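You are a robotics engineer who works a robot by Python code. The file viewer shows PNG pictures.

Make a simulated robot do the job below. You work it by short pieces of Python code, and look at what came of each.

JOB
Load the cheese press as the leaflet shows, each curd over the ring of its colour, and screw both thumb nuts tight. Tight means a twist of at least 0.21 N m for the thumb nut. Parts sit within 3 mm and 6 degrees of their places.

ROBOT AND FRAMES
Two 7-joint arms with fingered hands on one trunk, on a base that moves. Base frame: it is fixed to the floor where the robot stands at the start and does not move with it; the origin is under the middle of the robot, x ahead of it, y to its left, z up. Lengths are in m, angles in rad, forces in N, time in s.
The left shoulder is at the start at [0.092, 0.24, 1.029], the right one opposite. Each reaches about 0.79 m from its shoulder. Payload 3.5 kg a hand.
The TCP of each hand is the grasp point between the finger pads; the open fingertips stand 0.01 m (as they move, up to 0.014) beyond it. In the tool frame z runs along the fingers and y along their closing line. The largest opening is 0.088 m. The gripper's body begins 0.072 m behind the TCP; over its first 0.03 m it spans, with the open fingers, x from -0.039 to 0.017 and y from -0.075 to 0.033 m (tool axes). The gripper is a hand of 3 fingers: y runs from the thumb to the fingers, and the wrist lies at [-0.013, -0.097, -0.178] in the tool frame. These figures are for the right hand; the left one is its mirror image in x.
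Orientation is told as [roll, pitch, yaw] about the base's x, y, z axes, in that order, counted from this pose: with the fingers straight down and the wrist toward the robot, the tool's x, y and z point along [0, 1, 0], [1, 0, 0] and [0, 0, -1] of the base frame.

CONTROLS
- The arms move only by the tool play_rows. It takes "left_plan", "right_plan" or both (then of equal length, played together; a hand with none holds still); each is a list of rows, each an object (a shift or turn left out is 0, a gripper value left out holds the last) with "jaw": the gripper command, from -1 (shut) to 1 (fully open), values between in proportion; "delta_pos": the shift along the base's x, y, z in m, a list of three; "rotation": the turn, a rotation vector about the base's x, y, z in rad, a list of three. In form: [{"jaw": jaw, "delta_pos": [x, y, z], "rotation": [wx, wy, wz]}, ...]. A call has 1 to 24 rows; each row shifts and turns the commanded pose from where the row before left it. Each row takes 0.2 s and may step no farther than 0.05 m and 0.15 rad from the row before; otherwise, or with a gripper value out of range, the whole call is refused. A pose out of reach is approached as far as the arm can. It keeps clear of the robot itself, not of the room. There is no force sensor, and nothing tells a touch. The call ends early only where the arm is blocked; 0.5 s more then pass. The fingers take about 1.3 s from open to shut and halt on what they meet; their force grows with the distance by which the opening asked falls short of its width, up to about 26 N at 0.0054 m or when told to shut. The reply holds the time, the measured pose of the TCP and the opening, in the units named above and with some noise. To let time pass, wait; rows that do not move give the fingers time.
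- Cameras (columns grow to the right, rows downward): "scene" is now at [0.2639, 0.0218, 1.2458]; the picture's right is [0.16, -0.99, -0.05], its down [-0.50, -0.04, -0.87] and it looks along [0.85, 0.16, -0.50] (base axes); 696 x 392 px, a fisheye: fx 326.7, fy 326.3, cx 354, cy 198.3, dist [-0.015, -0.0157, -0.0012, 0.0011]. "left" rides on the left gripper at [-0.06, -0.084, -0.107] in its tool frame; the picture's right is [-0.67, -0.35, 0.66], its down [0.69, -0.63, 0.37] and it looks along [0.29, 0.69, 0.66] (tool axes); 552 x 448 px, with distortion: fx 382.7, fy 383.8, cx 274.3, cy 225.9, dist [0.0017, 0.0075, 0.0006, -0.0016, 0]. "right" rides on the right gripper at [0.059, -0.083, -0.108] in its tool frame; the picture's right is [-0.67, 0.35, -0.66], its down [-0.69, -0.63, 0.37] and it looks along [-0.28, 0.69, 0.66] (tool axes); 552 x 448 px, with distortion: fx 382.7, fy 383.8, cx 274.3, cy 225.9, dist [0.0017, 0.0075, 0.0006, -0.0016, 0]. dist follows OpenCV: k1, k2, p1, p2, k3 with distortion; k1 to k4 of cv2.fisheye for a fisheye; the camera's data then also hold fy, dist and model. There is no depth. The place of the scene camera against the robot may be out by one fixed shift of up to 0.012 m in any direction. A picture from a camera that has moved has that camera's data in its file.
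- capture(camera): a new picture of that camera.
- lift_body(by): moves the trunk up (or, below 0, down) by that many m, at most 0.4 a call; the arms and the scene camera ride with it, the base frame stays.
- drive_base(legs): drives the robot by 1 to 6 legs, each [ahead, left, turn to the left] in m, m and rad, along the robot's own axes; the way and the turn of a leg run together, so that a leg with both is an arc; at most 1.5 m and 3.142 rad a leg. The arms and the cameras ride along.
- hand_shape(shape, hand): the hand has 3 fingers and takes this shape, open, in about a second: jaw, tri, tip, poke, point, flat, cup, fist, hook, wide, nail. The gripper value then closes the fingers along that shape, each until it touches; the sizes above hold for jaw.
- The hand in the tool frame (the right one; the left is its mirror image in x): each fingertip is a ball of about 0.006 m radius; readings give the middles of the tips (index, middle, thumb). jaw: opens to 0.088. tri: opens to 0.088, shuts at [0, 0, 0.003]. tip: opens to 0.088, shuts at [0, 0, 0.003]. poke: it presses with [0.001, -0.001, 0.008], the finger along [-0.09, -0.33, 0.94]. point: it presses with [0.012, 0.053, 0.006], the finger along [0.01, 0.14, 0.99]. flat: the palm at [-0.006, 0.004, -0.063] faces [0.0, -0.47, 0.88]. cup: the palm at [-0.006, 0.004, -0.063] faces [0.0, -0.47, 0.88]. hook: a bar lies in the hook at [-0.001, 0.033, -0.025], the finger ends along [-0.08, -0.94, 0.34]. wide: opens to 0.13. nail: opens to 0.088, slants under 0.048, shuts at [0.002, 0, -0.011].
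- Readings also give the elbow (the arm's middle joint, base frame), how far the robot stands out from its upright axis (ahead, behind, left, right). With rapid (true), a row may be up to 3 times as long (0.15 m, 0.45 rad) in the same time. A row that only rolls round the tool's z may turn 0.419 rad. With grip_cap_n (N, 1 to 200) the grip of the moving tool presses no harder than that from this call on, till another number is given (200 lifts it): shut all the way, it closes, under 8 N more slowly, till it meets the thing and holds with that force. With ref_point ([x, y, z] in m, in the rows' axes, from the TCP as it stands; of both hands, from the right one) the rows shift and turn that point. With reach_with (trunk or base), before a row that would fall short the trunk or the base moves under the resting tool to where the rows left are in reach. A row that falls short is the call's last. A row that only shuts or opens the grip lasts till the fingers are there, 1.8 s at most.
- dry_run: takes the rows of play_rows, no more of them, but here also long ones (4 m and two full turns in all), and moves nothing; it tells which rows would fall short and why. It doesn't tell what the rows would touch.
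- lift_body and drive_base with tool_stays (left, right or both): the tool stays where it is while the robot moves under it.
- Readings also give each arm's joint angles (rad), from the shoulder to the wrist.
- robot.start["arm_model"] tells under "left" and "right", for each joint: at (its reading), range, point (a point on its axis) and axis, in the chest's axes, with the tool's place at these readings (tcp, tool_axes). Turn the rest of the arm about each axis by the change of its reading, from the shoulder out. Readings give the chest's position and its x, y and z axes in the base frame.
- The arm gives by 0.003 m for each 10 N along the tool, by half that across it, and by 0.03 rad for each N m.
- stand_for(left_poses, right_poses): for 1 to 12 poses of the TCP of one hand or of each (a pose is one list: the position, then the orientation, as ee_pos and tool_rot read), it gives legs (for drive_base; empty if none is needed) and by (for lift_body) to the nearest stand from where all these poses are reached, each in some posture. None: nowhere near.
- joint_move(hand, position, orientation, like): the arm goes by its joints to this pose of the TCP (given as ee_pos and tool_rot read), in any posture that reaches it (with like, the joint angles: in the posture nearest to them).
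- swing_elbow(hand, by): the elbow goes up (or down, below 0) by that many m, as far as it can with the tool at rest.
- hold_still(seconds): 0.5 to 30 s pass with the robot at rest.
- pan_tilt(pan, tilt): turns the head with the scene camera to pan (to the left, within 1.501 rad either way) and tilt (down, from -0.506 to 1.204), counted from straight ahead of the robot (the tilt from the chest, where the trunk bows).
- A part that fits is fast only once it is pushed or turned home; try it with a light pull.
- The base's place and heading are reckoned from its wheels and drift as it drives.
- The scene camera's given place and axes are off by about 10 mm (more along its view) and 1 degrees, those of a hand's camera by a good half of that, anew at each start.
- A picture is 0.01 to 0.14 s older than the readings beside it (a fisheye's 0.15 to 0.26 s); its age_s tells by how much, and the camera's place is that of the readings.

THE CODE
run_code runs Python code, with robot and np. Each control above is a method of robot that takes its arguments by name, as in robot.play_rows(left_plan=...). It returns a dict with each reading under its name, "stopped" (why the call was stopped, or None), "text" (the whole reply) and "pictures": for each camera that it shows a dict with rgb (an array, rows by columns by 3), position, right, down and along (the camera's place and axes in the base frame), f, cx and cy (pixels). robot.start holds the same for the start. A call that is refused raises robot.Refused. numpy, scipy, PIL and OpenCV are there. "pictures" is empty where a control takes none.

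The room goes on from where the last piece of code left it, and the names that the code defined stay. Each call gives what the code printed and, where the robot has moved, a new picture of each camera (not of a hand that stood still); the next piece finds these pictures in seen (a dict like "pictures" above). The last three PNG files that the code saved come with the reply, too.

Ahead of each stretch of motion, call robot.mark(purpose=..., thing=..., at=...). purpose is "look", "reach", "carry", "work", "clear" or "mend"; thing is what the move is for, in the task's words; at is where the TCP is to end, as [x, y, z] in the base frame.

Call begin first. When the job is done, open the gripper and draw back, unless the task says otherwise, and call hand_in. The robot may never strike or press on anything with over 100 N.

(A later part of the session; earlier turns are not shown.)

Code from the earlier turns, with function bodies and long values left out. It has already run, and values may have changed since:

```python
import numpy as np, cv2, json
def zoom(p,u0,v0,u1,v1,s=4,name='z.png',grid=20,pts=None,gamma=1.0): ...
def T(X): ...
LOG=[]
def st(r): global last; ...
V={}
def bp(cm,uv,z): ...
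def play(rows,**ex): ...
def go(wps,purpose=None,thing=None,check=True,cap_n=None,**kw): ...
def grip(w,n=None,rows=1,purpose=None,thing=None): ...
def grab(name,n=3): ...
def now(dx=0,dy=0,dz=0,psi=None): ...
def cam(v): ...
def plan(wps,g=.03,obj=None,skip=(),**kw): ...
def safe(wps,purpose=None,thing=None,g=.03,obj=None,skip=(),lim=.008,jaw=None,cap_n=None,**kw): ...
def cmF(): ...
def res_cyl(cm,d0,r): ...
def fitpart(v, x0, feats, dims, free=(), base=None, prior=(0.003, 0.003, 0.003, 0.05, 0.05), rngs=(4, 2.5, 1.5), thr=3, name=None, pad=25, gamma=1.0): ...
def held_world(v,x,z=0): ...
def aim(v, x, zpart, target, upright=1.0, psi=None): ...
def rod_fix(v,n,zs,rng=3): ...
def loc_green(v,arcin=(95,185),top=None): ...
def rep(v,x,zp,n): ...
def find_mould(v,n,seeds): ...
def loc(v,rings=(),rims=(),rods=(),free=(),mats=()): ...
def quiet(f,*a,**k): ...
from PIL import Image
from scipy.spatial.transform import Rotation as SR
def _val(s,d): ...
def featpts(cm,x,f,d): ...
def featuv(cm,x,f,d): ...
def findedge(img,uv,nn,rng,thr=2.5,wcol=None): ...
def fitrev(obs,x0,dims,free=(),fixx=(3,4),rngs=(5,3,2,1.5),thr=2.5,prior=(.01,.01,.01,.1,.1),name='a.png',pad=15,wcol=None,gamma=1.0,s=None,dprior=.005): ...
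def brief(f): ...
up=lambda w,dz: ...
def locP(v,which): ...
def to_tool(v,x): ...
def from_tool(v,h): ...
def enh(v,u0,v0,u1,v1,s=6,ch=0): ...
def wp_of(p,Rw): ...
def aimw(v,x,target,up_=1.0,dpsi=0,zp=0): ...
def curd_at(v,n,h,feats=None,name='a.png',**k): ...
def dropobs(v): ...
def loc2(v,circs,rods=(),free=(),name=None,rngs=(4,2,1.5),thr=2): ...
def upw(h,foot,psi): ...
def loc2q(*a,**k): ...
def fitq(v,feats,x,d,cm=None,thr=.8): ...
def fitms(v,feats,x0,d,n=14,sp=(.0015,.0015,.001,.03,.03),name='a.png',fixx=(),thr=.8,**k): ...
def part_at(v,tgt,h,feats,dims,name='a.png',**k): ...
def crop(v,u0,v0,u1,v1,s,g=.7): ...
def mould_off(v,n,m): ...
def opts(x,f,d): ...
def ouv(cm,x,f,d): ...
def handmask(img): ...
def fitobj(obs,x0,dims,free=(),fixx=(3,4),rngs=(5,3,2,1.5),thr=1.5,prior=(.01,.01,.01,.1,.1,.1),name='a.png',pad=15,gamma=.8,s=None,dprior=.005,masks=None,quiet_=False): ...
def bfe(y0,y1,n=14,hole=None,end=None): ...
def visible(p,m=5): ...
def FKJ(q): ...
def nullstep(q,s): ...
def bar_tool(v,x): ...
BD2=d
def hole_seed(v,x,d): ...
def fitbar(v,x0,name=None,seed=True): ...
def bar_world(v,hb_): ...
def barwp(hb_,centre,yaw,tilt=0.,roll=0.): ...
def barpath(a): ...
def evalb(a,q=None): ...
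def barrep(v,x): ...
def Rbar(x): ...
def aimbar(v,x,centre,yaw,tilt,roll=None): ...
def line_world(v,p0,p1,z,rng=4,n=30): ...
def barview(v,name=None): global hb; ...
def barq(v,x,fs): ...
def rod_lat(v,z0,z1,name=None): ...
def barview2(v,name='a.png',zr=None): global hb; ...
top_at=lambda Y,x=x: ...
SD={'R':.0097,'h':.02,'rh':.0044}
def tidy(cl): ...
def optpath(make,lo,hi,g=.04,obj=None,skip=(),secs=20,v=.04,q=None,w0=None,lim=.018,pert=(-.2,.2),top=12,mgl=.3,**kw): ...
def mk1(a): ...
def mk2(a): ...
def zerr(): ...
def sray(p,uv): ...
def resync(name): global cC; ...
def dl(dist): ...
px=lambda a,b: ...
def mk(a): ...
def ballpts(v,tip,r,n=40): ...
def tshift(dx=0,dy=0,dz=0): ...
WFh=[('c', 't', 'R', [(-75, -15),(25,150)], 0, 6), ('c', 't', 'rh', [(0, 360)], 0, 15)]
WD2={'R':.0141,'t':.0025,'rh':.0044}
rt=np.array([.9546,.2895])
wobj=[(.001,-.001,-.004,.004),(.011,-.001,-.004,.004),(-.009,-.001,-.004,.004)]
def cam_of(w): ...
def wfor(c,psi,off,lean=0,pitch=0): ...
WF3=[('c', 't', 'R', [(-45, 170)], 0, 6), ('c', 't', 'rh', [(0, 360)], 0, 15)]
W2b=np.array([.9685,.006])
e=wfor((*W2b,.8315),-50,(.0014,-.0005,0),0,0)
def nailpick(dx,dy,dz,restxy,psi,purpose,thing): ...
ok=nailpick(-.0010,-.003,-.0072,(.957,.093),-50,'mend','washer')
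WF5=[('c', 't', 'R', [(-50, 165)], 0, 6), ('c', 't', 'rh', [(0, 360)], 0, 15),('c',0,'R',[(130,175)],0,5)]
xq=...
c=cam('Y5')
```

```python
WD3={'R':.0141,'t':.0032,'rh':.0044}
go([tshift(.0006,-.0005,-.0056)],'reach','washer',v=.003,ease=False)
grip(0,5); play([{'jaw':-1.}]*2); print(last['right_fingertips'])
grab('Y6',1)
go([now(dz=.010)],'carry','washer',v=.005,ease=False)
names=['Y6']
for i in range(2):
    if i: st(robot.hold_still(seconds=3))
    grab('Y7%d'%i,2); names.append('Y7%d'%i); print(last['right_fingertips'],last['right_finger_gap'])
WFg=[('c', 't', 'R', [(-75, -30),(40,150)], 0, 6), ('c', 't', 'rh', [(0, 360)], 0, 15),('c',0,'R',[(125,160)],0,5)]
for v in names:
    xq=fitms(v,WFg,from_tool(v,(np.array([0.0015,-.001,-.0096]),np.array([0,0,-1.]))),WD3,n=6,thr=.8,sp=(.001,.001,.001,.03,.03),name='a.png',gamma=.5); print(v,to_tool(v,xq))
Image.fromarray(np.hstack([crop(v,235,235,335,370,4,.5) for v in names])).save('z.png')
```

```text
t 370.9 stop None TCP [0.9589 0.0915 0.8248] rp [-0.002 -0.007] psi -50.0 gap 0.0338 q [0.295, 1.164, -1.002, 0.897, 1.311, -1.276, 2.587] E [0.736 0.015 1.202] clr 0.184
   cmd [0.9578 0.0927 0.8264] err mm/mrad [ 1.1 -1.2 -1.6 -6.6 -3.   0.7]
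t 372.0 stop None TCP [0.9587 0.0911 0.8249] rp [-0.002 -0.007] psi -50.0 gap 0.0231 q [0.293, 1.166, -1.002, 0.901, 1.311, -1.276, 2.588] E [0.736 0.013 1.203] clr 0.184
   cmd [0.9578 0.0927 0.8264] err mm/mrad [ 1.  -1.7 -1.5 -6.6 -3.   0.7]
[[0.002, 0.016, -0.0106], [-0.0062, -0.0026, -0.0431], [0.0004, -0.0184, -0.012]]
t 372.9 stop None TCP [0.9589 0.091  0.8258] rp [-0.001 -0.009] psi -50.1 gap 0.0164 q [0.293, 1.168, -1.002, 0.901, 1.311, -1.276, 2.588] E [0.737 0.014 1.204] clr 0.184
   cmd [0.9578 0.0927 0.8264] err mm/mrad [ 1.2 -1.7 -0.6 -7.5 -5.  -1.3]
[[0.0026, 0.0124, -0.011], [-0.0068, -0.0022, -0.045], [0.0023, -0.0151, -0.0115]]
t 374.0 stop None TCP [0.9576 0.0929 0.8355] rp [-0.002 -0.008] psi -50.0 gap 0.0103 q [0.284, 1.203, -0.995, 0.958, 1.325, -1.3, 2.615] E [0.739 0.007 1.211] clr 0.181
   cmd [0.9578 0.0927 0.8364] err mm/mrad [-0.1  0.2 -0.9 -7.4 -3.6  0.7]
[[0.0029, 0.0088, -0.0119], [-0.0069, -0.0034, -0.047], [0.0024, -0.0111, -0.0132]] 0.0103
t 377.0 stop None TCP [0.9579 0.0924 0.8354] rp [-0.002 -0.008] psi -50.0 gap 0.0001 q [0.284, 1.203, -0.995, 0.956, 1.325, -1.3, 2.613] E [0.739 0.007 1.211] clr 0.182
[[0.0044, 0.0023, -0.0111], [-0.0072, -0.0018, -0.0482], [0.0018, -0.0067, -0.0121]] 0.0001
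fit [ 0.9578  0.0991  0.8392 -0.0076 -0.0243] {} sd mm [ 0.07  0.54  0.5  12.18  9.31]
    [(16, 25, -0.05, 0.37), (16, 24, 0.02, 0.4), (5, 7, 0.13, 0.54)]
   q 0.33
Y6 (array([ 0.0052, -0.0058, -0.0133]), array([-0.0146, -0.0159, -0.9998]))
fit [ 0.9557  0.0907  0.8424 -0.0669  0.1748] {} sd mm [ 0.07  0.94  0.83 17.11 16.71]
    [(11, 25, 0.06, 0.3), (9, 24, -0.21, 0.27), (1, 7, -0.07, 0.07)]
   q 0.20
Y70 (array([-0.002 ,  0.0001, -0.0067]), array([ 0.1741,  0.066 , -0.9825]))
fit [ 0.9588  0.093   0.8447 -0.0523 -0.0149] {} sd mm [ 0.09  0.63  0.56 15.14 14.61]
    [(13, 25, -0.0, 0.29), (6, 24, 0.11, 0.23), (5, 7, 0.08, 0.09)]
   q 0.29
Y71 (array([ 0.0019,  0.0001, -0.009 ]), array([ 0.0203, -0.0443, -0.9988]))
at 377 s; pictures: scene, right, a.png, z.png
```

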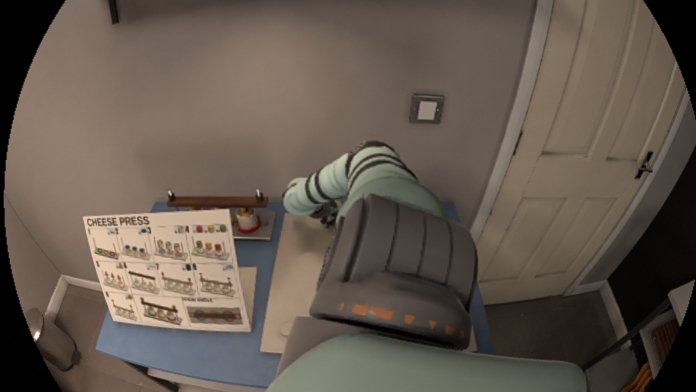

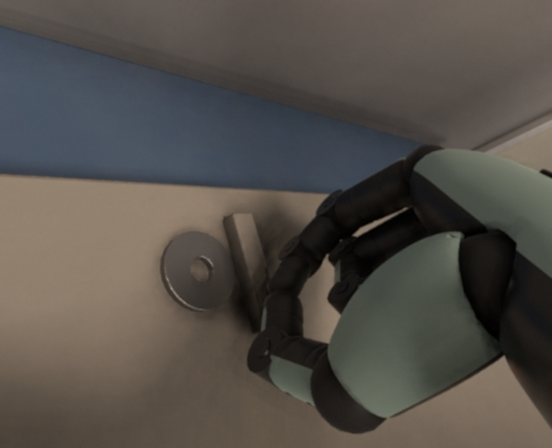

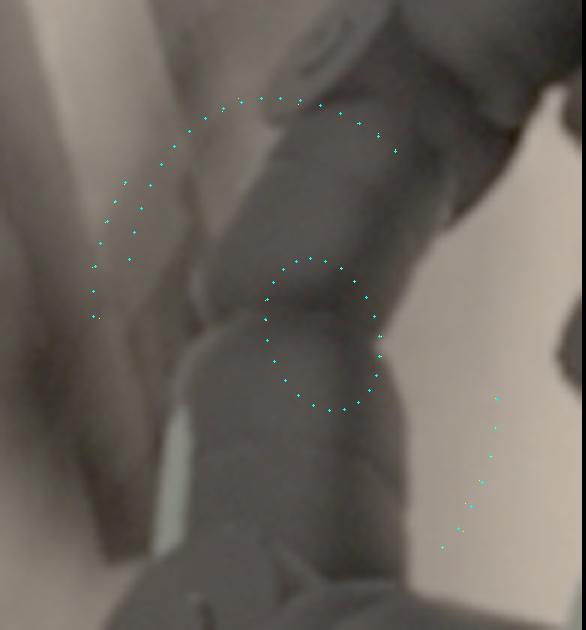

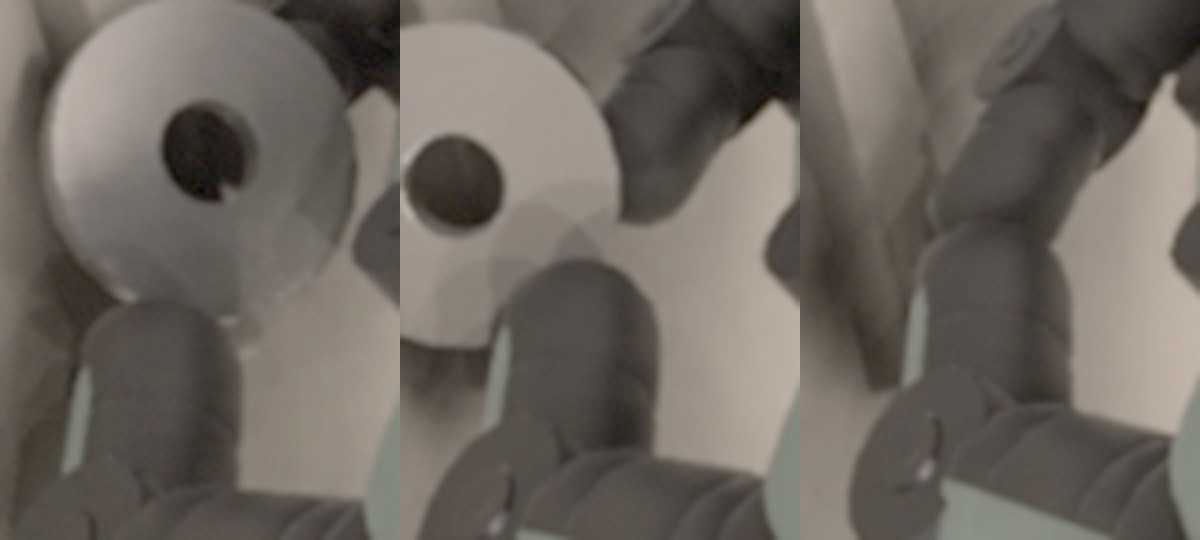

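```python
prev=None
for i,l in enumerate(LOG):
    if 'right_finger_gap' not in l: continue
    g=l['right_finger_gap']; tp=np.array(l['right_fingertips'])
    if prev is None or abs(g-prev)>.004: print(i,l['time_s'],l.get('right_shape'),g,np.round(tp*1e3,1).tolist(),np.round(T(np.array(l['right_ee_pos'])),3))
    prev=g
c=cam('Y71'); print(bp(c,np.array([198.,271]),.8325))
```

```text
0 16.4 jaw 0.0877 [[4.5, 49.3, 2.0], [-8.6, 50.0, 3.3], [-0.7, -51.0, 0.4]] [0.2   0.633 1.318]
3 25.1 jaw 0.0782 [[4.7, 40.3, 4.4], [-8.9, 43.5, 2.9], [-0.1, -45.5, 3.7]] [0.634 0.188 0.91 ]
4 26.6 jaw 0.0737 [[5.8, 39.0, 5.2], [-8.3, 39.6, 3.2], [0.3, -41.2, 2.2]] [0.633 0.193 0.849]
5 27.3 jaw 0.0664 [[5.2, 39.6, 3.3], [-9.6, 40.3, 4.3], [-0.4, -38.3, 3.3]] [0.635 0.194 0.845]
6 30.2 jaw 0.0179 [[5.4, 13.3, 4.6], [-8.8, 14.2, 3.4], [-0.8, -25.0, 4.9]] [0.635 0.19  0.848]
7 32.7 jaw 0.0807 [[4.7, 48.7, 2.8], [-9.2, 47.9, 2.8], [-0.8, -48.1, 1.6]] [0.636 0.192 0.85 ]
9 34.9 jaw 0.0686 [[5.2, 39.7, 4.0], [-9.2, 39.9, 2.4], [1.3, -41.3, 2.4]] [0.631 0.18  0.841]
10 36.3 jaw 0.0533 [[5.4, 32.6, 4.9], [-8.6, 31.8, 2.6], [-0.5, -33.7, 3.1]] [0.631 0.18  0.841]
18 51.4 jaw 0.0694 [[6.7, 39.5, 3.8], [-9.8, 40.2, 4.0], [-0.2, -39.9, 2.7]] [0.958 0.512 0.862]
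21 61.2 jaw 0.0536 [[4.8, 32.0, 3.9], [-9.2, 32.6, 2.4], [-0.2, -33.6, 2.7]] [0.632 0.099 0.84 ]
28 73.0 jaw 0.0695 [[5.1, 40.2, 3.2], [-9.9, 40.6, 3.0], [0.0, -39.9, 3.2]] [0.956 0.429 0.861]
29 78.6 jaw 0.0737 [[4.9, 42.1, 4.8], [-10.3, 41.7, 4.3], [-0.3, -42.5, 2.9]] [0.62  0.011 0.863]
31 81.7 jaw 0.0541 [[5.2, 31.5, 4.3], [-10.3, 31.9, 2.9], [-0.3, -34.1, 3.1]] [0.622 0.008 0.841]
36 91.2 jaw 0.0671 [[4.8, 37.9, 4.6], [-9.2, 39.8, 2.6], [-0.2, -38.8, 2.7]] [0.957 0.342 0.862]
37 95.3 jaw 0.0768 [[4.6, 43.9, 3.7], [-9.6, 44.0, 3.4], [-0.1, -45.3, 2.5]] [0.897 0.154 0.905]
39 98.3 jaw 0.0525 [[4.6, 29.5, 3.9], [-8.7, 30.3, 2.8], [0.7, -34.1, 2.6]] [0.896 0.16  0.868]
44 107.1 jaw 0.0705 [[5.3, 40.4, 4.0], [-8.3, 41.2, 3.1], [0.6, -41.4, 2.1]] [0.957 0.517 0.881]
45 112.3 jaw 0.0759 [[4.6, 44.2, 3.5], [-9.4, 44.0, 2.7], [-0.7, -44.8, 1.5]] [ 0.853 -0.044  0.905]
47 114.9 jaw 0.0518 [[4.8, 32.5, 2.9], [-8.7, 31.4, 2.9], [0.2, -33.1, 3.2]] [ 0.859 -0.049  0.868]
52 123.6 jaw 0.0691 [[5.0, 40.5, 4.1], [-9.8, 41.3, 3.3], [0.5, -42.5, 1.7]] [0.955 0.429 0.882]
53 128.3 jaw 0.075 [[5.3, 44.6, 2.9], [-10.3, 43.9, 2.5], [0.1, -44.9, 2.4]] [ 0.872 -0.15   0.904]
55 132.0 jaw 0.0493 [[5.4, 30.5, 3.8], [-10.3, 30.9, 3.7], [-0.3, -32.0, 2.8]] [ 0.871 -0.152  0.867]
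59 140.7 jaw 0.0693 [[5.1, 39.7, 3.4], [-10.6, 40.6, 4.6], [0.7, -40.6, 3.7]] [0.953 0.348 0.882]
61 146.4 jaw 0.0473 [[4.1, 28.7, 4.0], [-9.8, 28.3, 4.0], [-0.2, -32.1, 3.3]] [0.917 0.037 0.866]
62 150.2 jaw 0.0001 [[4.8, -1.4, 3.5], [-9.2, -0.3, 2.0], [-2.2, -5.1, 3.2]] [0.956 0.346 0.933]
63 152.6 jaw 0.0681 [[5.3, 39.9, 3.9], [-8.8, 39.3, 3.1], [0.5, -40.0, 2.8]] [0.951 0.128 0.981]
66 156.6 jaw 0.044 [[5.1, 25.9, 4.0], [-8.9, 27.1, 3.2], [-0.4, -29.7, 3.3]] [0.917 0.033 0.86 ]
71 166.3 jaw 0.0706 [[5.1, 40.3, 2.8], [-9.9, 39.9, 4.2], [0.2, -40.8, 3.0]] [0.954 0.346 0.904]
74 174.7 jaw 0.0397 [[4.7, 22.7, 3.5], [-10.2, 24.1, 1.6], [-0.5, -29.9, 1.7]] [ 0.693 -0.126  0.859]
78 184.6 jaw 0.0697 [[5.4, 39.9, 3.1], [-9.3, 39.9, 4.0], [0.3, -41.4, 3.0]] [0.955 0.43  0.903]
82 194.3 jaw 0.0413 [[4.8, 26.4, 3.1], [-10.8, 27.0, 3.3], [-0.1, -28.0, 2.8]] [ 0.617 -0.212  0.857]
88 206.2 jaw 0.061 [[5.8, 35.9, 3.3], [-8.7, 36.3, 2.7], [0.1, -37.1, 3.6]] [0.957 0.513 0.903]
89 210.3 jaw 0.0428 [[5.0, 27.5, 3.0], [-9.0, 27.1, 3.2], [-0.9, -28.4, 1.2]] [0.788 0.198 0.893]
91 213.6 jaw 0.0127 [[6.0, 10.9, 4.3], [-10.0, 12.5, 3.8], [0.0, -15.3, 3.2]] [0.789 0.199 0.858]
95 222.6 jaw 0.0399 [[4.8, 26.0, 4.0], [-8.6, 26.7, 3.6], [0.0, -28.6, 2.7]] [0.955 0.514 0.913]
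97 229.9 jaw 0.0122 [[5.9, 10.4, 3.1], [-9.5, 13.4, 3.3], [0.5, -13.2, 2.3]] [0.721 0.19  0.857]
101 238.6 jaw 0.0394 [[5.5, 25.8, 4.6], [-9.5, 28.2, 4.2], [0.3, -26.7, 3.3]] [0.952 0.427 0.91 ]
104 246.2 jaw 0.0105 [[4.9, 8.6, 3.8], [-9.9, 10.1, 4.5], [-0.3, -16.9, 2.9]] [ 0.603 -0.1    0.857]
110 257.0 jaw 0.0391 [[5.5, 25.6, 2.6], [-10.3, 25.7, 4.0], [0.1, -26.0, 2.8]] [0.959 0.346 0.91 ]
111 261.5 jaw 0.0438 [[5.2, 27.3, 2.6], [-9.4, 28.4, 3.5], [0.4, -28.7, 3.1]] [0.759 0.019 0.876]
113 264.1 jaw 0.025 [[5.0, 18.4, 3.7], [-9.3, 18.0, 4.7], [0.6, -19.9, 2.3]] [0.758 0.025 0.841]
127 286.1 jaw 0.0506 [[5.4, 31.0, 4.0], [-8.9, 31.7, 3.7], [0.1, -32.6, 2.8]] [0.959 0.464 0.952]
128 288.3 jaw 0.0022 [[4.7, 5.1, 3.6], [-9.5, 7.7, 4.7], [0.8, -12.0, 2.9]] [0.957 0.347 0.984]
130 293.7 jaw 0.0382 [[4.9, 24.5, 3.0], [-9.5, 26.2, 3.5], [0.2, -26.5, 2.8]] [ 0.941 -0.045  0.876]
133 297.6 jaw 0.0115 [[4.5, 11.0, 4.7], [-8.7, 12.2, 3.7], [0.0, -15.2, 2.3]] [ 0.942 -0.043  0.845]
140 308.5 jaw 0.0364 [[3.8, 25.2, 3.8], [-9.2, 26.1, 3.5], [-0.2, -26.8, 2.6]] [0.957 0.572 0.952]
145 318.6 jaw 0.0109 [[4.8, 11.2, 4.4], [-9.2, 11.8, 4.8], [0.7, -13.0, 2.9]] [ 0.97  -0.238  0.843]
151 329.0 jaw 0.0393 [[5.3, 25.8, 3.2], [-9.3, 26.1, 2.5], [0.1, -27.5, 2.6]] [0.954 0.291 0.952]
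154 335.4 nail 0.0779 [[0.5, 48.5, 1.8], [-7.8, -3.1, -37.3], [0.1, -50.1, 0.3]] [ 0.958 -0.142  0.874]
155 341.1 nail 0.0376 [[1.1, 24.7, -11.0], [-7.2, -3.5, -39.8], [1.1, -25.2, -11.9]] [ 0.961 -0.14   0.848]
159 345.0 nail 0.0231 [[1.6, 17.3, -11.0], [-8.0, -3.3, -42.4], [1.4, -19.1, -11.9]] [ 0.96  -0.141  0.825]
161 350.8 nail 0.0 [[4.5, 2.0, -10.4], [-7.6, -2.6, -48.3], [2.0, -5.4, -10.9]] [0.957 0.288 0.982]
162 353.2 nail 0.0378 [[1.5, 24.7, -11.3], [-6.9, -3.4, -39.2], [0.7, -24.5, -10.6]] [ 0.884 -0.001  0.998]
166 357.1 nail 0.0286 [[2.3, 17.6, -10.9], [-6.9, -3.4, -39.2], [0.5, -20.8, -12.1]] [0.968 0.005 0.823]
167 358.2 nail 0.0136 [[3.0, 11.1, -9.9], [-6.9, -3.4, -39.2], [1.9, -14.7, -11.1]] [0.969 0.005 0.831]
168 360.5 nail 0.0 [[2.7, 2.9, -11.1], [-6.7, -2.6, -43.4], [2.0, -6.1, -11.8]] [0.969 0.005 0.831]
170 364.4 nail 0.0372 [[1.4, 23.8, -9.3], [-8.2, -3.3, -40.3], [1.4, -25.4, -11.1]] [0.969 0.006 0.83 ]
172 366.1 nail 0.0264 [[1.9, 17.8, -10.8], [-8.2, -3.3, -40.3], [1.2, -19.2, -11.1]] [0.966 0.006 0.824]
175 370.0 nail 0.0337 [[0.8, 23.5, -10.0], [-6.7, -3.1, -40.1], [0.3, -23.3, -12.1]] [0.959 0.092 0.832]
177 372.0 nail 0.0231 [[2.0, 16.0, -10.6], [-6.2, -2.6, -43.1], [0.4, -18.4, -12.0]] [0.959 0.091 0.825]
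178 372.9 nail 0.0164 [[2.6, 12.4, -11.0], [-6.8, -2.2, -45.0], [2.3, -15.1, -11.5]] [0.959 0.091 0.826]
179 374.0 nail 0.0103 [[2.9, 8.8, -11.9], [-6.9, -3.4, -47.0], [2.4, -11.1, -13.2]] [0.958 0.093 0.836]
180 377.0 nail 0.0001 [[4.4, 2.3, -11.1], [-7.2, -1.8, -48.2], [1.8, -6.7, -12.1]] [0.958 0.092 0.835]
[0.9748 0.1161 0.8325]
at 377 s; pictures: none, as the robot has not moved
```

```python
xq=fitms('Y71',[('c', 't', 'R', [(0, 360)], 0, 8), ('c', 't', 'rh', [(0, 360)], 0, 15)],[.9748,.1161,.8293,0,0],WD3,fixx=(2,3,4),thr=.8,sp=(.001,.001,0,0,0),name=None)
W2b=xq[:2].copy()
e=wfor((*W2b,.8320),-10,(.0014,-.0005,0),0,0)
safe([(e[0],e[1],.8375,*e[3:]),e],'mend','washer',g=.02,v=.03,jaw=.036,cap_n=200,blend=.003)
grab('Y8'); print(last['right_fingertips'])
xq=fitms('Y8',WF3,[*W2b,.8293,0,0],WD3,fixx=(3,4),thr=.8,sp=(.002,.002,.001,0,0),prior=(.01,.01,.001,.1,.1)); print(to_tool('Y8',xq))
```

```text
fit [0.9753 0.1146 0.8293 0.     0.    ] {} sd mm [0.04 0.03]
    [(38, 45, -0.26, 0.34), (22, 24, -0.26, 0.28)]
   q 0.56
plan n 7 end q [ 0.2   1.28 -1.05  1.06  0.89 -0.78  2.17] E [ 0.75 -0.02  1.23] maxdq 0.10 mg 0.42 err 0.000 {'wall': (0.028, 6, 7), 'table': (-0.006, 6, 1), 'b0': (0.032, 0, 16)}
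t 378.8 stop None TCP [0.9773 0.1139 0.8305] rp [-0.001 -0.006] psi -9.9 gap 0.0377 q [0.199, 1.276, -1.044, 1.052, 0.883, -0.773, 2.164] E [ 0.742 -0.015  1.224] clr 0.212
   cmd [0.9765 0.1139 0.832 ] err mm/mrad [ 0.8 -0.  -1.5 -2.  -5.7  2.6]
[[0.0012, 0.024, -0.0107], [-0.0073, -0.0033, -0.0404], [0.0009, -0.0247, -0.0114]]
fit [0.9745 0.1138 0.8296 0.     0.    ] {} sd mm [0.2  0.2  0.27]
    [(32, 35, 0.06, 0.25), (24, 24, -0.17, 0.24)]
   q 0.79
(array([ 0.0001, -0.002 ,  0.0012]), array([-0.0008,  0.0035, -1.    ]))
at 379 s; pictures: scene, right, a.png
```

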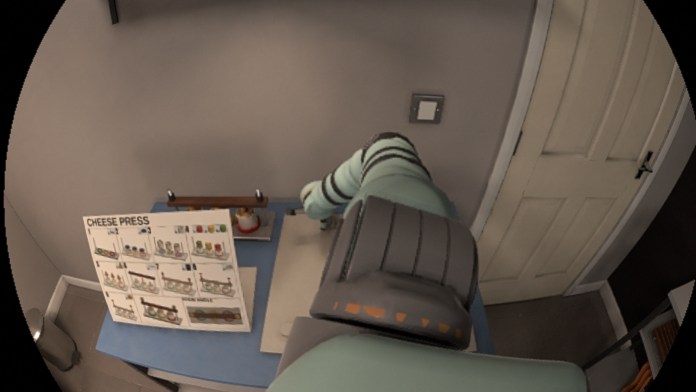

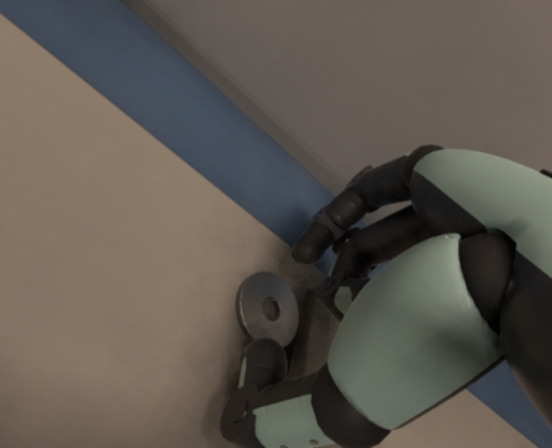

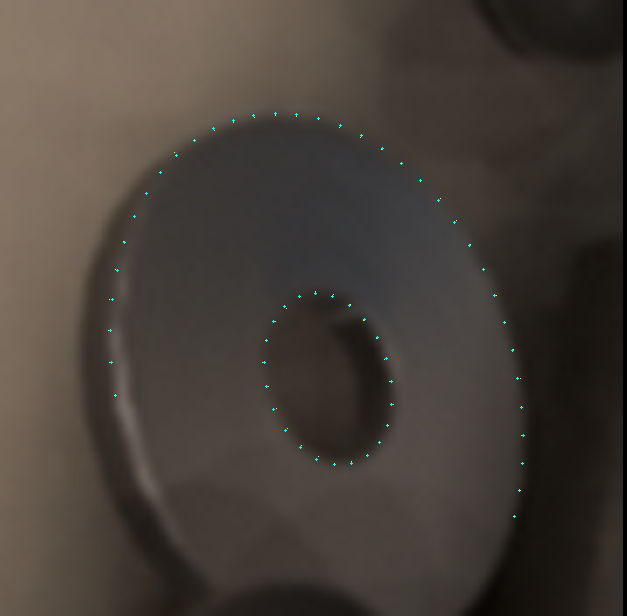

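```python
def nailgrip(dx,dy,dz,purpose,thing,cap2=2):
    go([tshift(dx,dy,dz*.6),tshift(dx,dy,dz)],purpose,thing,v=.004,blend=0,ease=False)
    r=grip(0,5)
    for k in range(3):
        if last['right_finger_gap']<=.0245: break
        play([{'jaw':-1.,'delta_pos':[0,0,.0004 if k else 0.]}]); print(last['right_fingertips'])
    g=last['right_finger_gap']
    if not .0200<g<=.0245: print('gap',g); return False
    go([now(dz=.008)],'carry',thing,v=.004,ease=False,cap_n=cap2); print(last['right_fingertips']); return True
def inhand(v,name='a.png'):
    xq=fitms(v,WFh,from_tool(v,(np.array([0.0012,-.0012,-.003]),np.array([0,0,-1.]))),WD3,n=6,thr=.8,sp=(.001,.001,.001,.03,.03),name=name,gamma=.6); h=to_tool(v,xq); print(v,h); return xq,h
ok=nailgrip(-.0014,-.001,-.0068,'mend','washer')
names=[]
for i in range(3 if ok else 1):
    if i: st(robot.hold_still(seconds=3))
    grab('Y9%d'%i,2); names.append('Y9%d'%i); print(last['right_fingertips'],last['right_finger_gap'])
    if last['right_finger_gap']<.015: break
for v in names: inhand(v)
Image.fromarray(np.hstack([crop(v,225,235,325,370,4,.5) for v in names])).save('z.png')
```

```text
t 379.5 stop None TCP [0.9755 0.1113 0.8241] rp [ 0.    -0.006] psi -10.0 gap 0.0377 q [0.197, 1.26, -1.044, 1.038, 0.869, -0.768, 2.169] E [ 0.743 -0.017  1.219] clr 0.215
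   cmd [0.9753 0.1127 0.8252] err mm/mrad [ 0.2 -1.4 -1.1 -1.  -5.9 -0.4]
t 381.0 stop None TCP [0.975  0.1115 0.8246] rp [ 0.    -0.006] psi -10.0 gap 0.0202 q [0.197, 1.262, -1.044, 1.04, 0.871, -0.768, 2.169] E [ 0.743 -0.017  1.219] clr 0.215
   cmd [0.9753 0.1127 0.8252] err mm/mrad [-0.2 -1.3 -0.6 -1.  -5.9 -0.4]
[[0.002, 0.016, -0.0097], [-0.007, -0.0028, -0.043], [0.0023, -0.0184, -0.0111]]
t 382.0 stop None TCP [0.9745 0.1122 0.832 ] rp [ 0.    -0.006] psi -10.0 gap 0.0196 q [0.188, 1.288, -1.037, 1.079, 0.876, -0.785, 2.183] E [ 0.743 -0.02   1.229] clr 0.212
   cmd [0.9753 0.1127 0.8332] err mm/mrad [-0.8 -0.6 -1.2 -1.  -5.9 -0.4]
[[0.0021, 0.0144, -0.0104], [-0.007, -0.0028, -0.0438], [0.0023, -0.0184, -0.0111]]
[[0.0021, 0.0144, -0.0104], [-0.007, -0.0028, -0.0438], [0.0023, -0.0184, -0.0111]] 0.0196
t 385.0 stop None TCP [0.9742 0.1127 0.832 ] rp [ 0.    -0.006] psi -10.0 gap 0.0206 q [0.188, 1.288, -1.037, 1.08, 0.876, -0.785, 2.185] E [ 0.743 -0.02   1.229] clr 0.212
[[0.0021, 0.0144, -0.0104], [-0.0062, -0.0032, -0.0425], [0.0003, -0.0194, -0.0118]] 0.0206
t 388.0 stop None TCP [0.9742 0.1127 0.832 ] rp [ 0.    -0.006] psi -10.0 gap 0.0206 q [0.188, 1.288, -1.037, 1.08, 0.876, -0.785, 2.185] E [ 0.743 -0.02   1.229] clr 0.212
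[[0.0021, 0.0144, -0.0104], [-0.0062, -0.0032, -0.0425], [0.0003, -0.0194, -0.0118]] 0.0206
fit [ 0.9735  0.113   0.8344 -0.0357  0.0186] {} sd mm [0.29 0.28 0.38 7.72 8.02]
    [(29, 30, 0.06, 0.19), (20, 24, 0.07, 0.35)]
   q 0.62
Y90 (array([ 0.0009, -0.0013, -0.002 ]), array([ 0.0379,  0.0168, -0.9991]))
fit [ 0.9731  0.1134  0.8349 -0.0377  0.0014] {} sd mm [0.27 0.28 0.36 9.08 8.59]
    [(27, 30, 0.08, 0.2), (23, 24, -0.04, 0.26)]
   q 0.66
Y91 (array([ 0.001 , -0.0016, -0.0025]), array([ 0.0369, -0.0007, -0.9993]))
fit [ 0.973   0.1134  0.835  -0.0364 -0.0052] {} sd mm [0.26 0.26 0.35 8.62 9.04]
    [(27, 30, 0.03, 0.19), (23, 24, 0.05, 0.29)]
   q 0.65
Y92 (array([ 0.0011, -0.0016, -0.0026]), array([ 0.0346, -0.007 , -0.9994]))
at 388 s; pictures: scene, right, a.png, z.png
```

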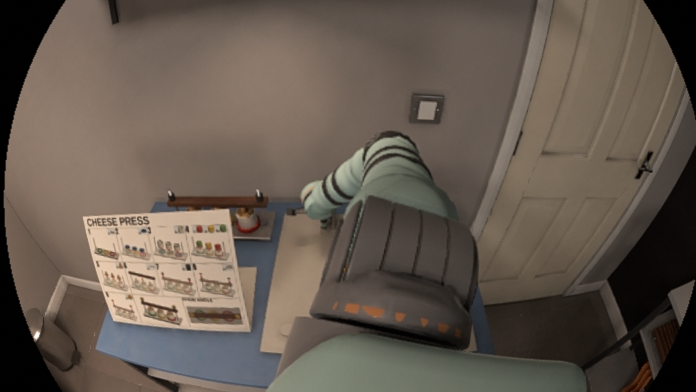

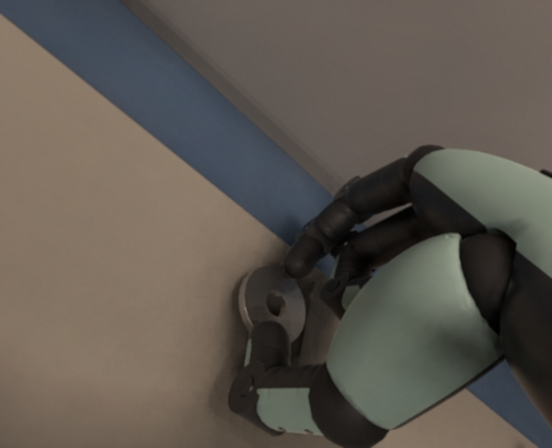

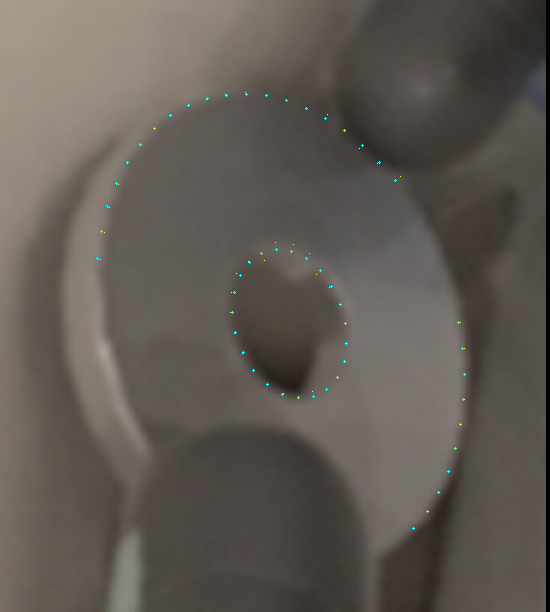

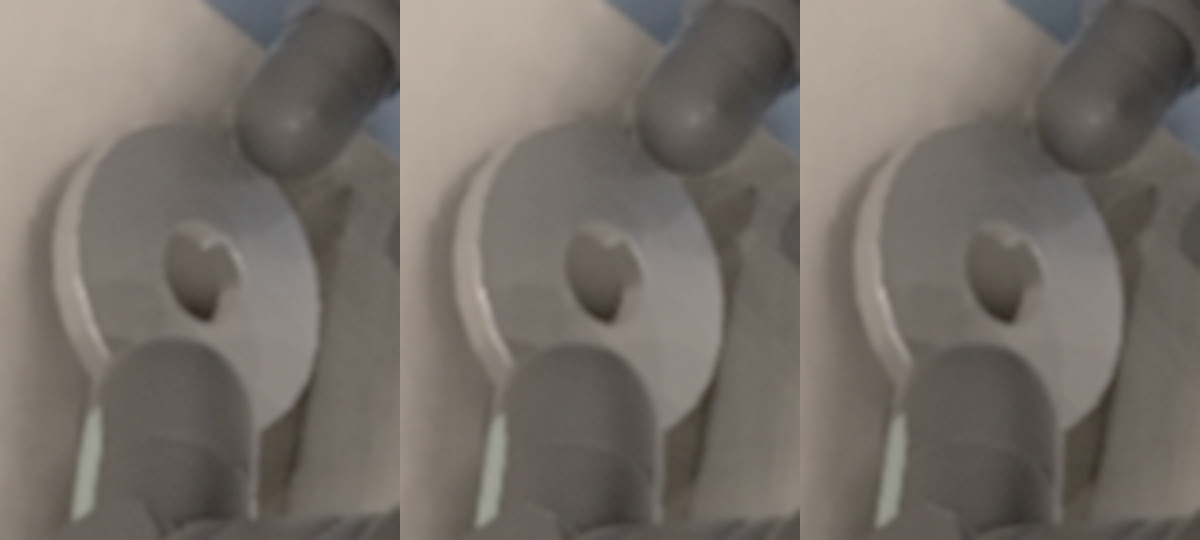

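```python
xq,hw=inhand('Y92',None)
e=upw(hw,(*rt,.9838),-10); print(np.round(e,4))
w0=now()
W=[(w0[0]-.002,w0[1]+.01,.87,-10),(.958,.225,.985,*e[3:]), (e[0],e[1]-.015,e[2]+.004,*e[3:]), e]
cl,o=plan(W,.012,wobj,(),v=.022,blend=.02)
assert min(b[0] for n,b in cl.items() if n not in('table','rodR'))>.01
go(W,'carry','washer',v=.022,blend=.02)
grab('Z0',2); print(last['right_fingertips'])
xq,hw=inhand('Z0')
zoom(V['Z0'],160,240,340,400,5,'z.png',gamma=.6)
```

```text
fit [ 0.973   0.1134  0.835  -0.0364 -0.0052] {} sd mm [0.26 0.26 0.35 8.62 9.04]
    [(27, 30, 0.03, 0.19), (23, 24, 0.05, 0.29)]
   q 0.65
Y92 (array([ 0.0011, -0.0016, -0.0026]), array([ 0.0346, -0.007 , -0.9994]))
[  0.956    0.2883   0.9811 -10.      -1.9801   0.4001]
plan n 13 end q [ 0.55  1.34 -0.91  1.27  1.2  -1.37  2.17] E [0.76 0.04 1.28] maxdq 0.08 mg 0.78 err 0.000 {'wall': (0.03, 0, 7), 'table': (0.005, 0, 1), 'rodR': (0.005, 12, 18), 'b0': (0.035, 12, 1), 'b1': (0.036, 12, 0), 'b2': (0.037, 12, 0), 'b3': (0.042, 12, 0), 'slR': (0.018, 12, 0)}
t 391.0 stop None TCP [0.9557 0.287  0.98  ] rp [0.036 0.   ] psi -10.0 gap 0.0207 q [0.557, 1.347, -0.93, 1.274, 1.208, -1.358, 2.175] E [0.76  0.039 1.276] clr 0.107
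   cmd [0.956  0.2883 0.9811] err mm/mrad [-0.3 -1.3 -1.1  0.2 -7.1 -0.5]
[[0.0022, 0.015, -0.0109], [-0.0062, -0.0032, -0.0425], [0.0016, -0.0186, -0.0114]]
fit [ 0.9538  0.2882  0.9829 -0.1611  0.0051] {} sd mm [ 0.26  0.26  0.35  8.95 10.17]
    [(23, 30, -0.01, 0.17), (21, 24, 0.03, 0.32)]
   q 0.55
Z0 (array([ 0.0008, -0.0018, -0.0026]), array([ 0.1926, -0.026 , -0.9809]))
at 391 s; pictures: scene, right, a.png, z.png
```

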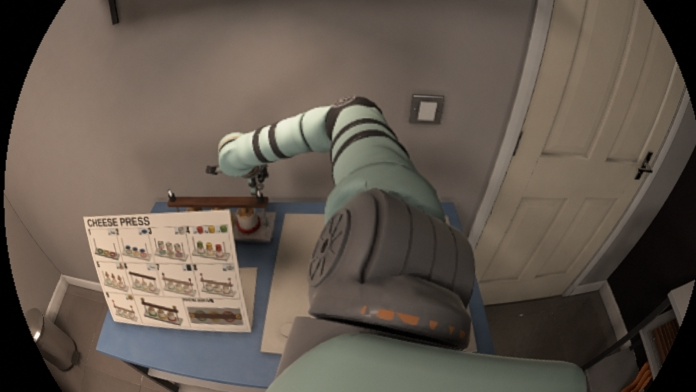

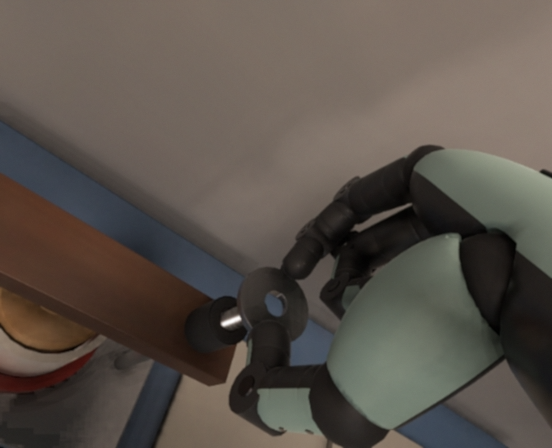

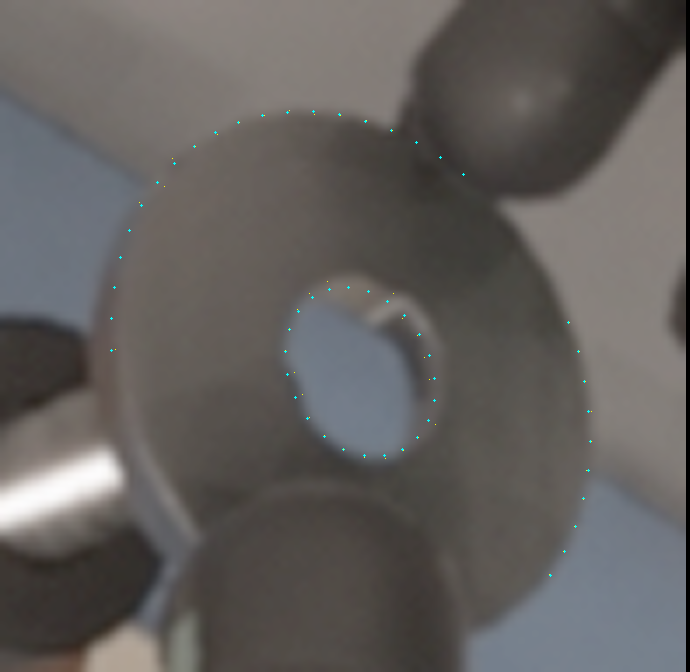

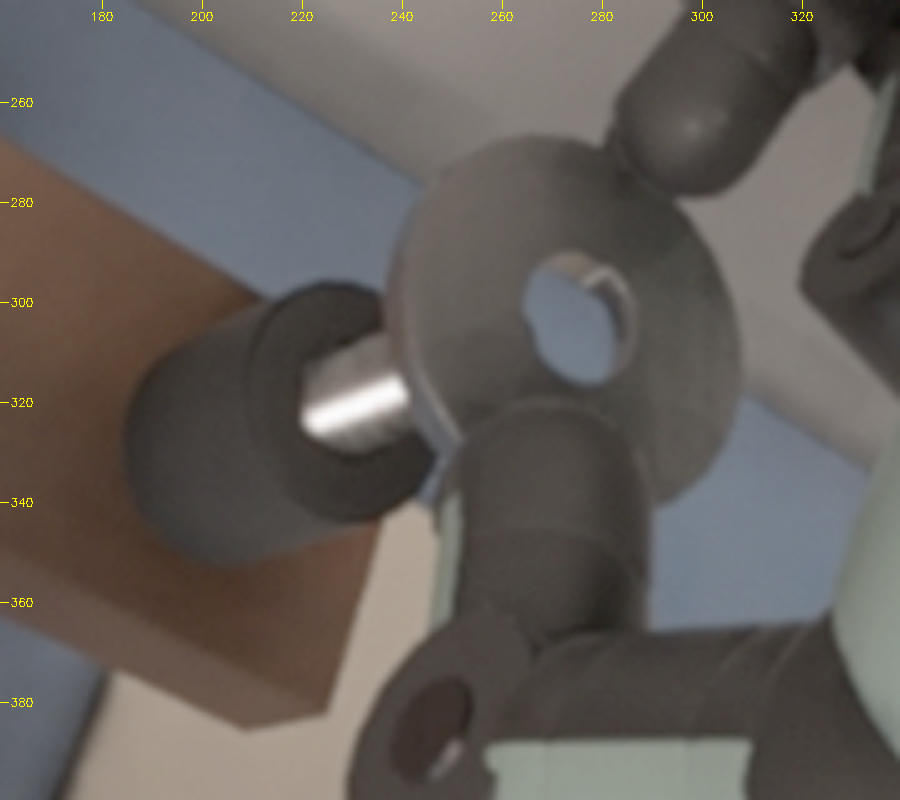

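```python
BFr5=[('l', ('w', -0.12, 'hb'), ('w', -0.04, 'hb'), 20), ('l', ('-w', -0.155, 'hb'), ('-w', -0.07, 'hb'), 20), ('l', ('-w', -0.155, 0), ('-w', -0.09, 0), 20), ('l', ('-w+.002', '-L', 'hb'), ('-.002', '-L', 'hb'), 10)]
for v in('X8','Z0'):
    xx,dd=fitobj([(v,BFr5)],[.9547,.4285,.9228,0,0,0],BD2,fixx=(3,4),rngs=(5,3,2,1.5),name=None)
    hole=xx[:2]+.14*np.array([np.sin(xx[5]),-np.cos(xx[5])]); print(v,'hole',hole,xx[2]+BD2['hb'])
    Fs=[('c','h','R',[(30,250)],0,8),('s','.002','h-.002','R',(1,-1),8),('c',0,'R',[(105,255)],0,10)]
    xs=fitms(v,Fs,[*hole,.9362,0,0],SD,fixx=(3,4),thr=.5,sp=(.0005,.0005,.0005,0,0),prior=(.002,.002,.001,.1,.1),name=None)
    xr,dr=fitrev([(v,[('s','.959','.966' if v=='Z0' else '.972','r',(1,-1),10)])],[*(hole+[0,.001]),0],{'r':.0039},fixx=(2,3,4),prior=(.0007,.0007,.01,.1,.1),thr=1,name='b.png',gamma=.7)
xt,dt=fitrev([('X8',[('c',0,'r',[(20,345)],0,15)])],[*rt,.9772],{'r':.003},fixx=(3,4),prior=(.002,.002,.0003,.1,.1),thr=.5,name='a.png',gamma=.7)
print(cam('Z0')[1])
```

```text
fit [0.9544 0.4286 0.9223 0.     0.     0.0001] {} sd mm [0.14 0.14 0.21 0.81]
    [(18, 20, -0.03, 0.09), (15, 20, 0.05, 0.15), (20, 20, -0.02, 0.04), (10, 10, 0.01, 0.05)]
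X8 hole [0.9544 0.2886] 0.9357158110598305
fit [0.9546 0.2894 0.9366 0.     0.    ] {} sd mm [0.18 0.17 0.35]
    [(24, 27, 0.24, 0.3), (15, 16, -0.31, 0.36), (15, 15, -0.22, 0.32)]
   q 0.63
fit [0.954  0.2895 0.     0.     0.    ] {} sd mm [0.42 0.45]
    [(14, 20, -0.0, 0.13)]
fit [0.954  0.4285 0.9231 0.     0.     0.0023] {} sd mm [0.14 0.13 0.21 0.81]
    [(19, 20, 0.0, 0.08), (17, 20, 0.04, 0.26), (20, 20, -0.07, 0.09), (10, 10, -0.01, 0.04)]
Z0 hole [0.9543 0.2885] 0.9365496065733294
fit [0.9545 0.2891 0.9372 0.     0.    ] {} sd mm [0.19 0.18 0.41]
    [(24, 27, 0.17, 0.21), (14, 16, -0.03, 0.76), (15, 15, -0.25, 0.27)]
   q 0.59
fit [0.9541 0.2893 0.     0.     0.    ] {} sd mm [0.43 0.43]
    [(16, 20, 0.02, 0.16)]
fit [0.9543 0.2891 0.9772 0.     0.    ] {} sd mm [0.2  0.21 0.29]
    [(13, 21, -0.05, 0.08)]
[0.8882 0.3573 1.0866]
at 391 s; pictures: b.png, a.png
```

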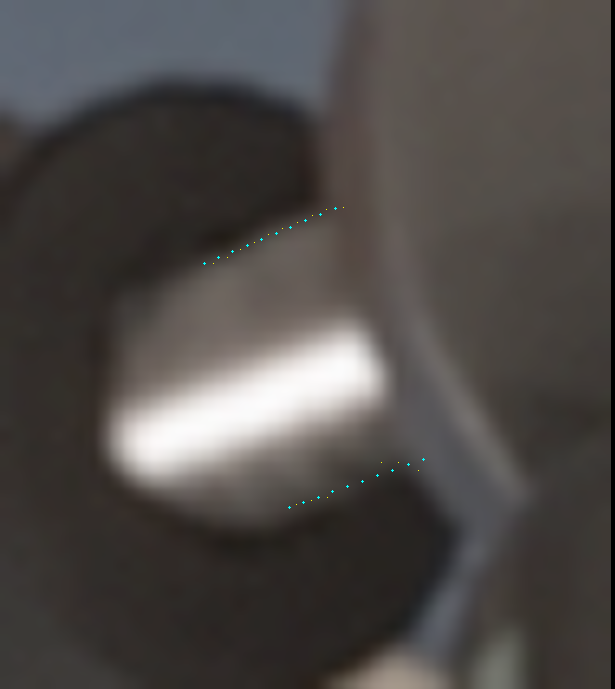

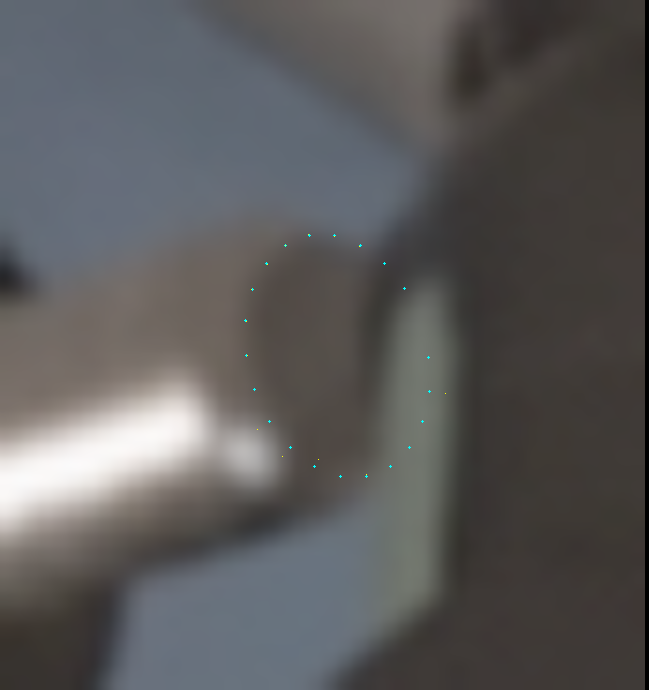

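```python
go([now(.0007,.0007,-.003),now(.0007,.0007,-.012)],'carry','washer',v=.003,blend=0,ease=False)
grab('Z1',2); print(last['right_fingertips'])
xq,hw=inhand('Z1')
zoom(V['Z1'],180,240,340,380,6,'z.png',gamma=.6)
```

```text
t 392.2 stop None TCP [0.9573 0.2872 0.9677] rp [0.036 0.   ] psi -10.0 gap 0.0193 q [0.555, 1.318, -0.935, 1.237, 1.183, -1.333, 2.164] E [0.755 0.045 1.27 ] clr 0.101
   cmd [0.9567 0.289  0.9691] err mm/mrad [ 0.6 -1.7 -1.4  0.2 -7.1 -0.5]
[[0.0022, 0.0149, -0.0102], [-0.0062, -0.0032, -0.0425], [0.0023, -0.0178, -0.0118]]
fit [ 0.9658  0.2773  0.9563 -0.0578  0.0592] {} sd mm [ 0.57  0.58  0.78 13.22 14.66]
    [(15, 30, -0.04, 0.2), (19, 24, 0.28, 0.33)]
   q 0.38
Z1 (array([-0.009 ,  0.0108,  0.0116]), array([ 0.102 ,  0.046 , -0.9937]))
at 392 s; pictures: scene, right, a.png, z.png
```

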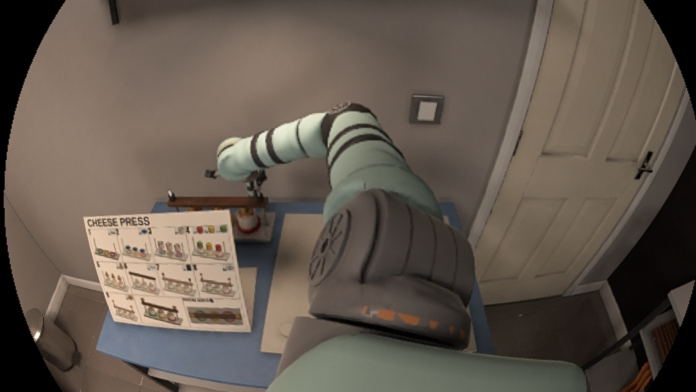

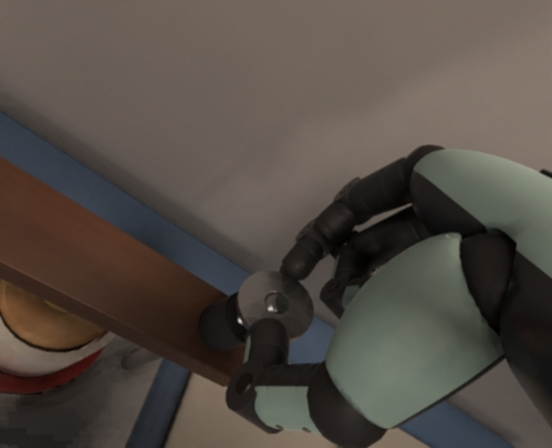

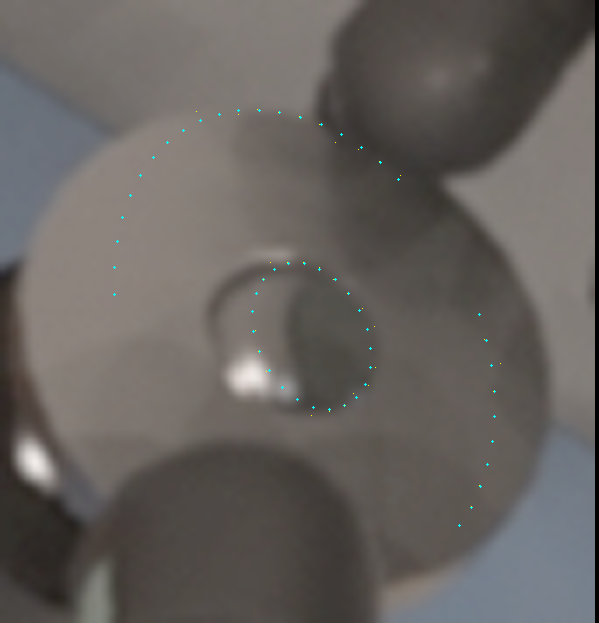

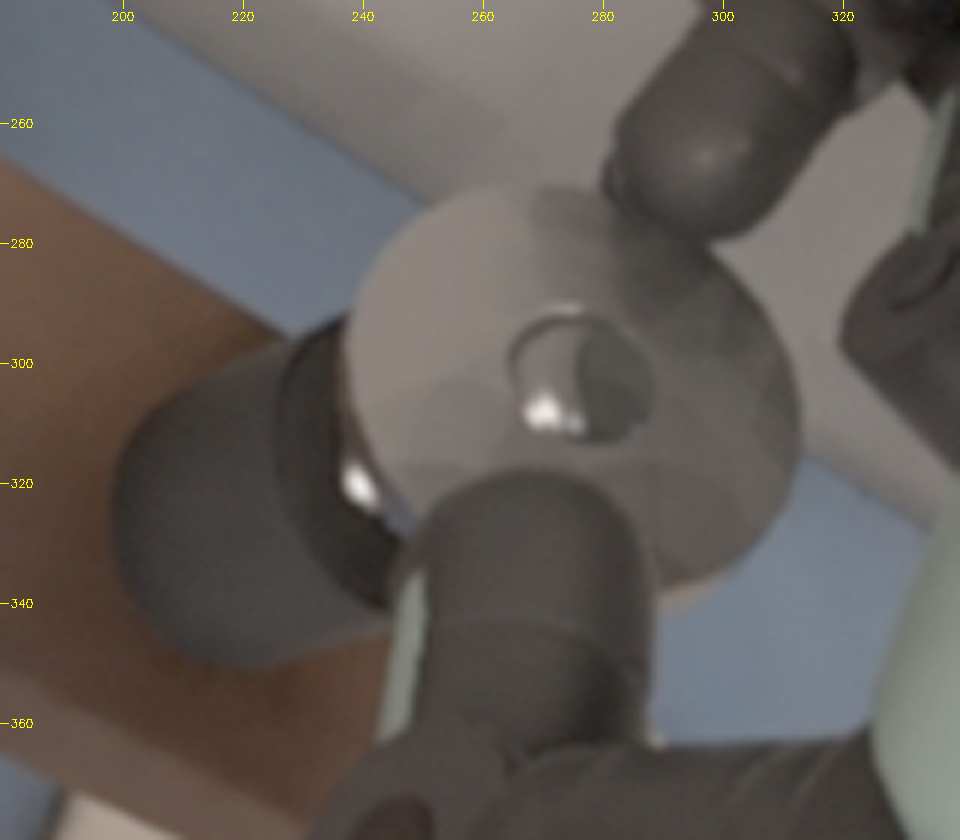

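```python
WFt=[('c', 't', 'R', [(-100, -20),(25,140)], 0, 6), ('c', 't', 'rh', [(60, 260)], 0, 12)]
x0=from_tool('Z1',(np.array([0.0,-.0015,-.0026]),np.array([0.5,0,-.86])))
xq=fitms('Z1',WFt,x0,WD3,n=20,thr=.8,sp=(.001,.001,.001,.1,.05),name='a.png',gamma=.6,prior=(.002,.002,.002,.3,.1)); print(to_tool('Z1',xq))
ax=SR.from_rotvec([xq[3],xq[4],0]).apply([0,0,1.]); print('mid',xq[:3]+ax*.0016)
xt,dt=fitrev([('Z1',[('c',0,'r',[(0,345)],0,15)])],[.9543,.2893,.9772],{'r':.003},fixx=(3,4),prior=(.002,.002,.0003,.1,.1),thr=.5,name='b.png',gamma=.7)
xx,dd=fitobj([('Z1',BFr5[:3])],[.9543,.4285,.9228,0,0,0],BD2,fixx=(1,3,4),rngs=(5,3,2,1.5),name=None)
xs=fitms('Z1',[('c','h','R',[(110,250)],0,8),('s','.002','h-.006','R',(1,-1),8),('c',0,'R',[(105,255)],0,10)],[.9545,.2891,.937,0,0],SD,fixx=(3,4),thr=.5,sp=(.0005,.0005,.0005,0,0),prior=(.002,.002,.001,.1,.1),name=None)
```

```text
fit [ 0.9556  0.2872  0.9706 -0.4427  0.1207] {} sd mm [0.17 0.16 0.23 6.75 9.68]
    [(32, 32, -0.03, 0.11), (13, 16, 0.33, 0.34)]
   q 0.75
(array([-0.0006, -0.001 , -0.0024]), array([ 0.4721,  0.0382, -0.8807]))
mid [0.9557 0.2879 0.972 ]
fit [0.9544 0.2888 0.9773 0.     0.    ] {} sd mm [0.23 0.24 0.33]
    [(19, 23, 0.16, 0.21)]
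fit [0.9542 0.4285 0.9226 0.     0.     0.0014] {} sd mm [0.14 0.19 0.8 ]
    [(19, 20, 0.03, 0.09), (17, 20, 0.05, 0.15), (19, 20, -0.05, 0.12)]
fit [0.9537 0.29   0.9387 0.     0.    ] {} sd mm [0.27 0.28 0.56]
    [(16, 17, 0.4, 0.4), (14, 16, 0.09, 0.5), (15, 15, -0.35, 0.35)]
   q 0.55
at 392 s; pictures: a.png, b.png
```

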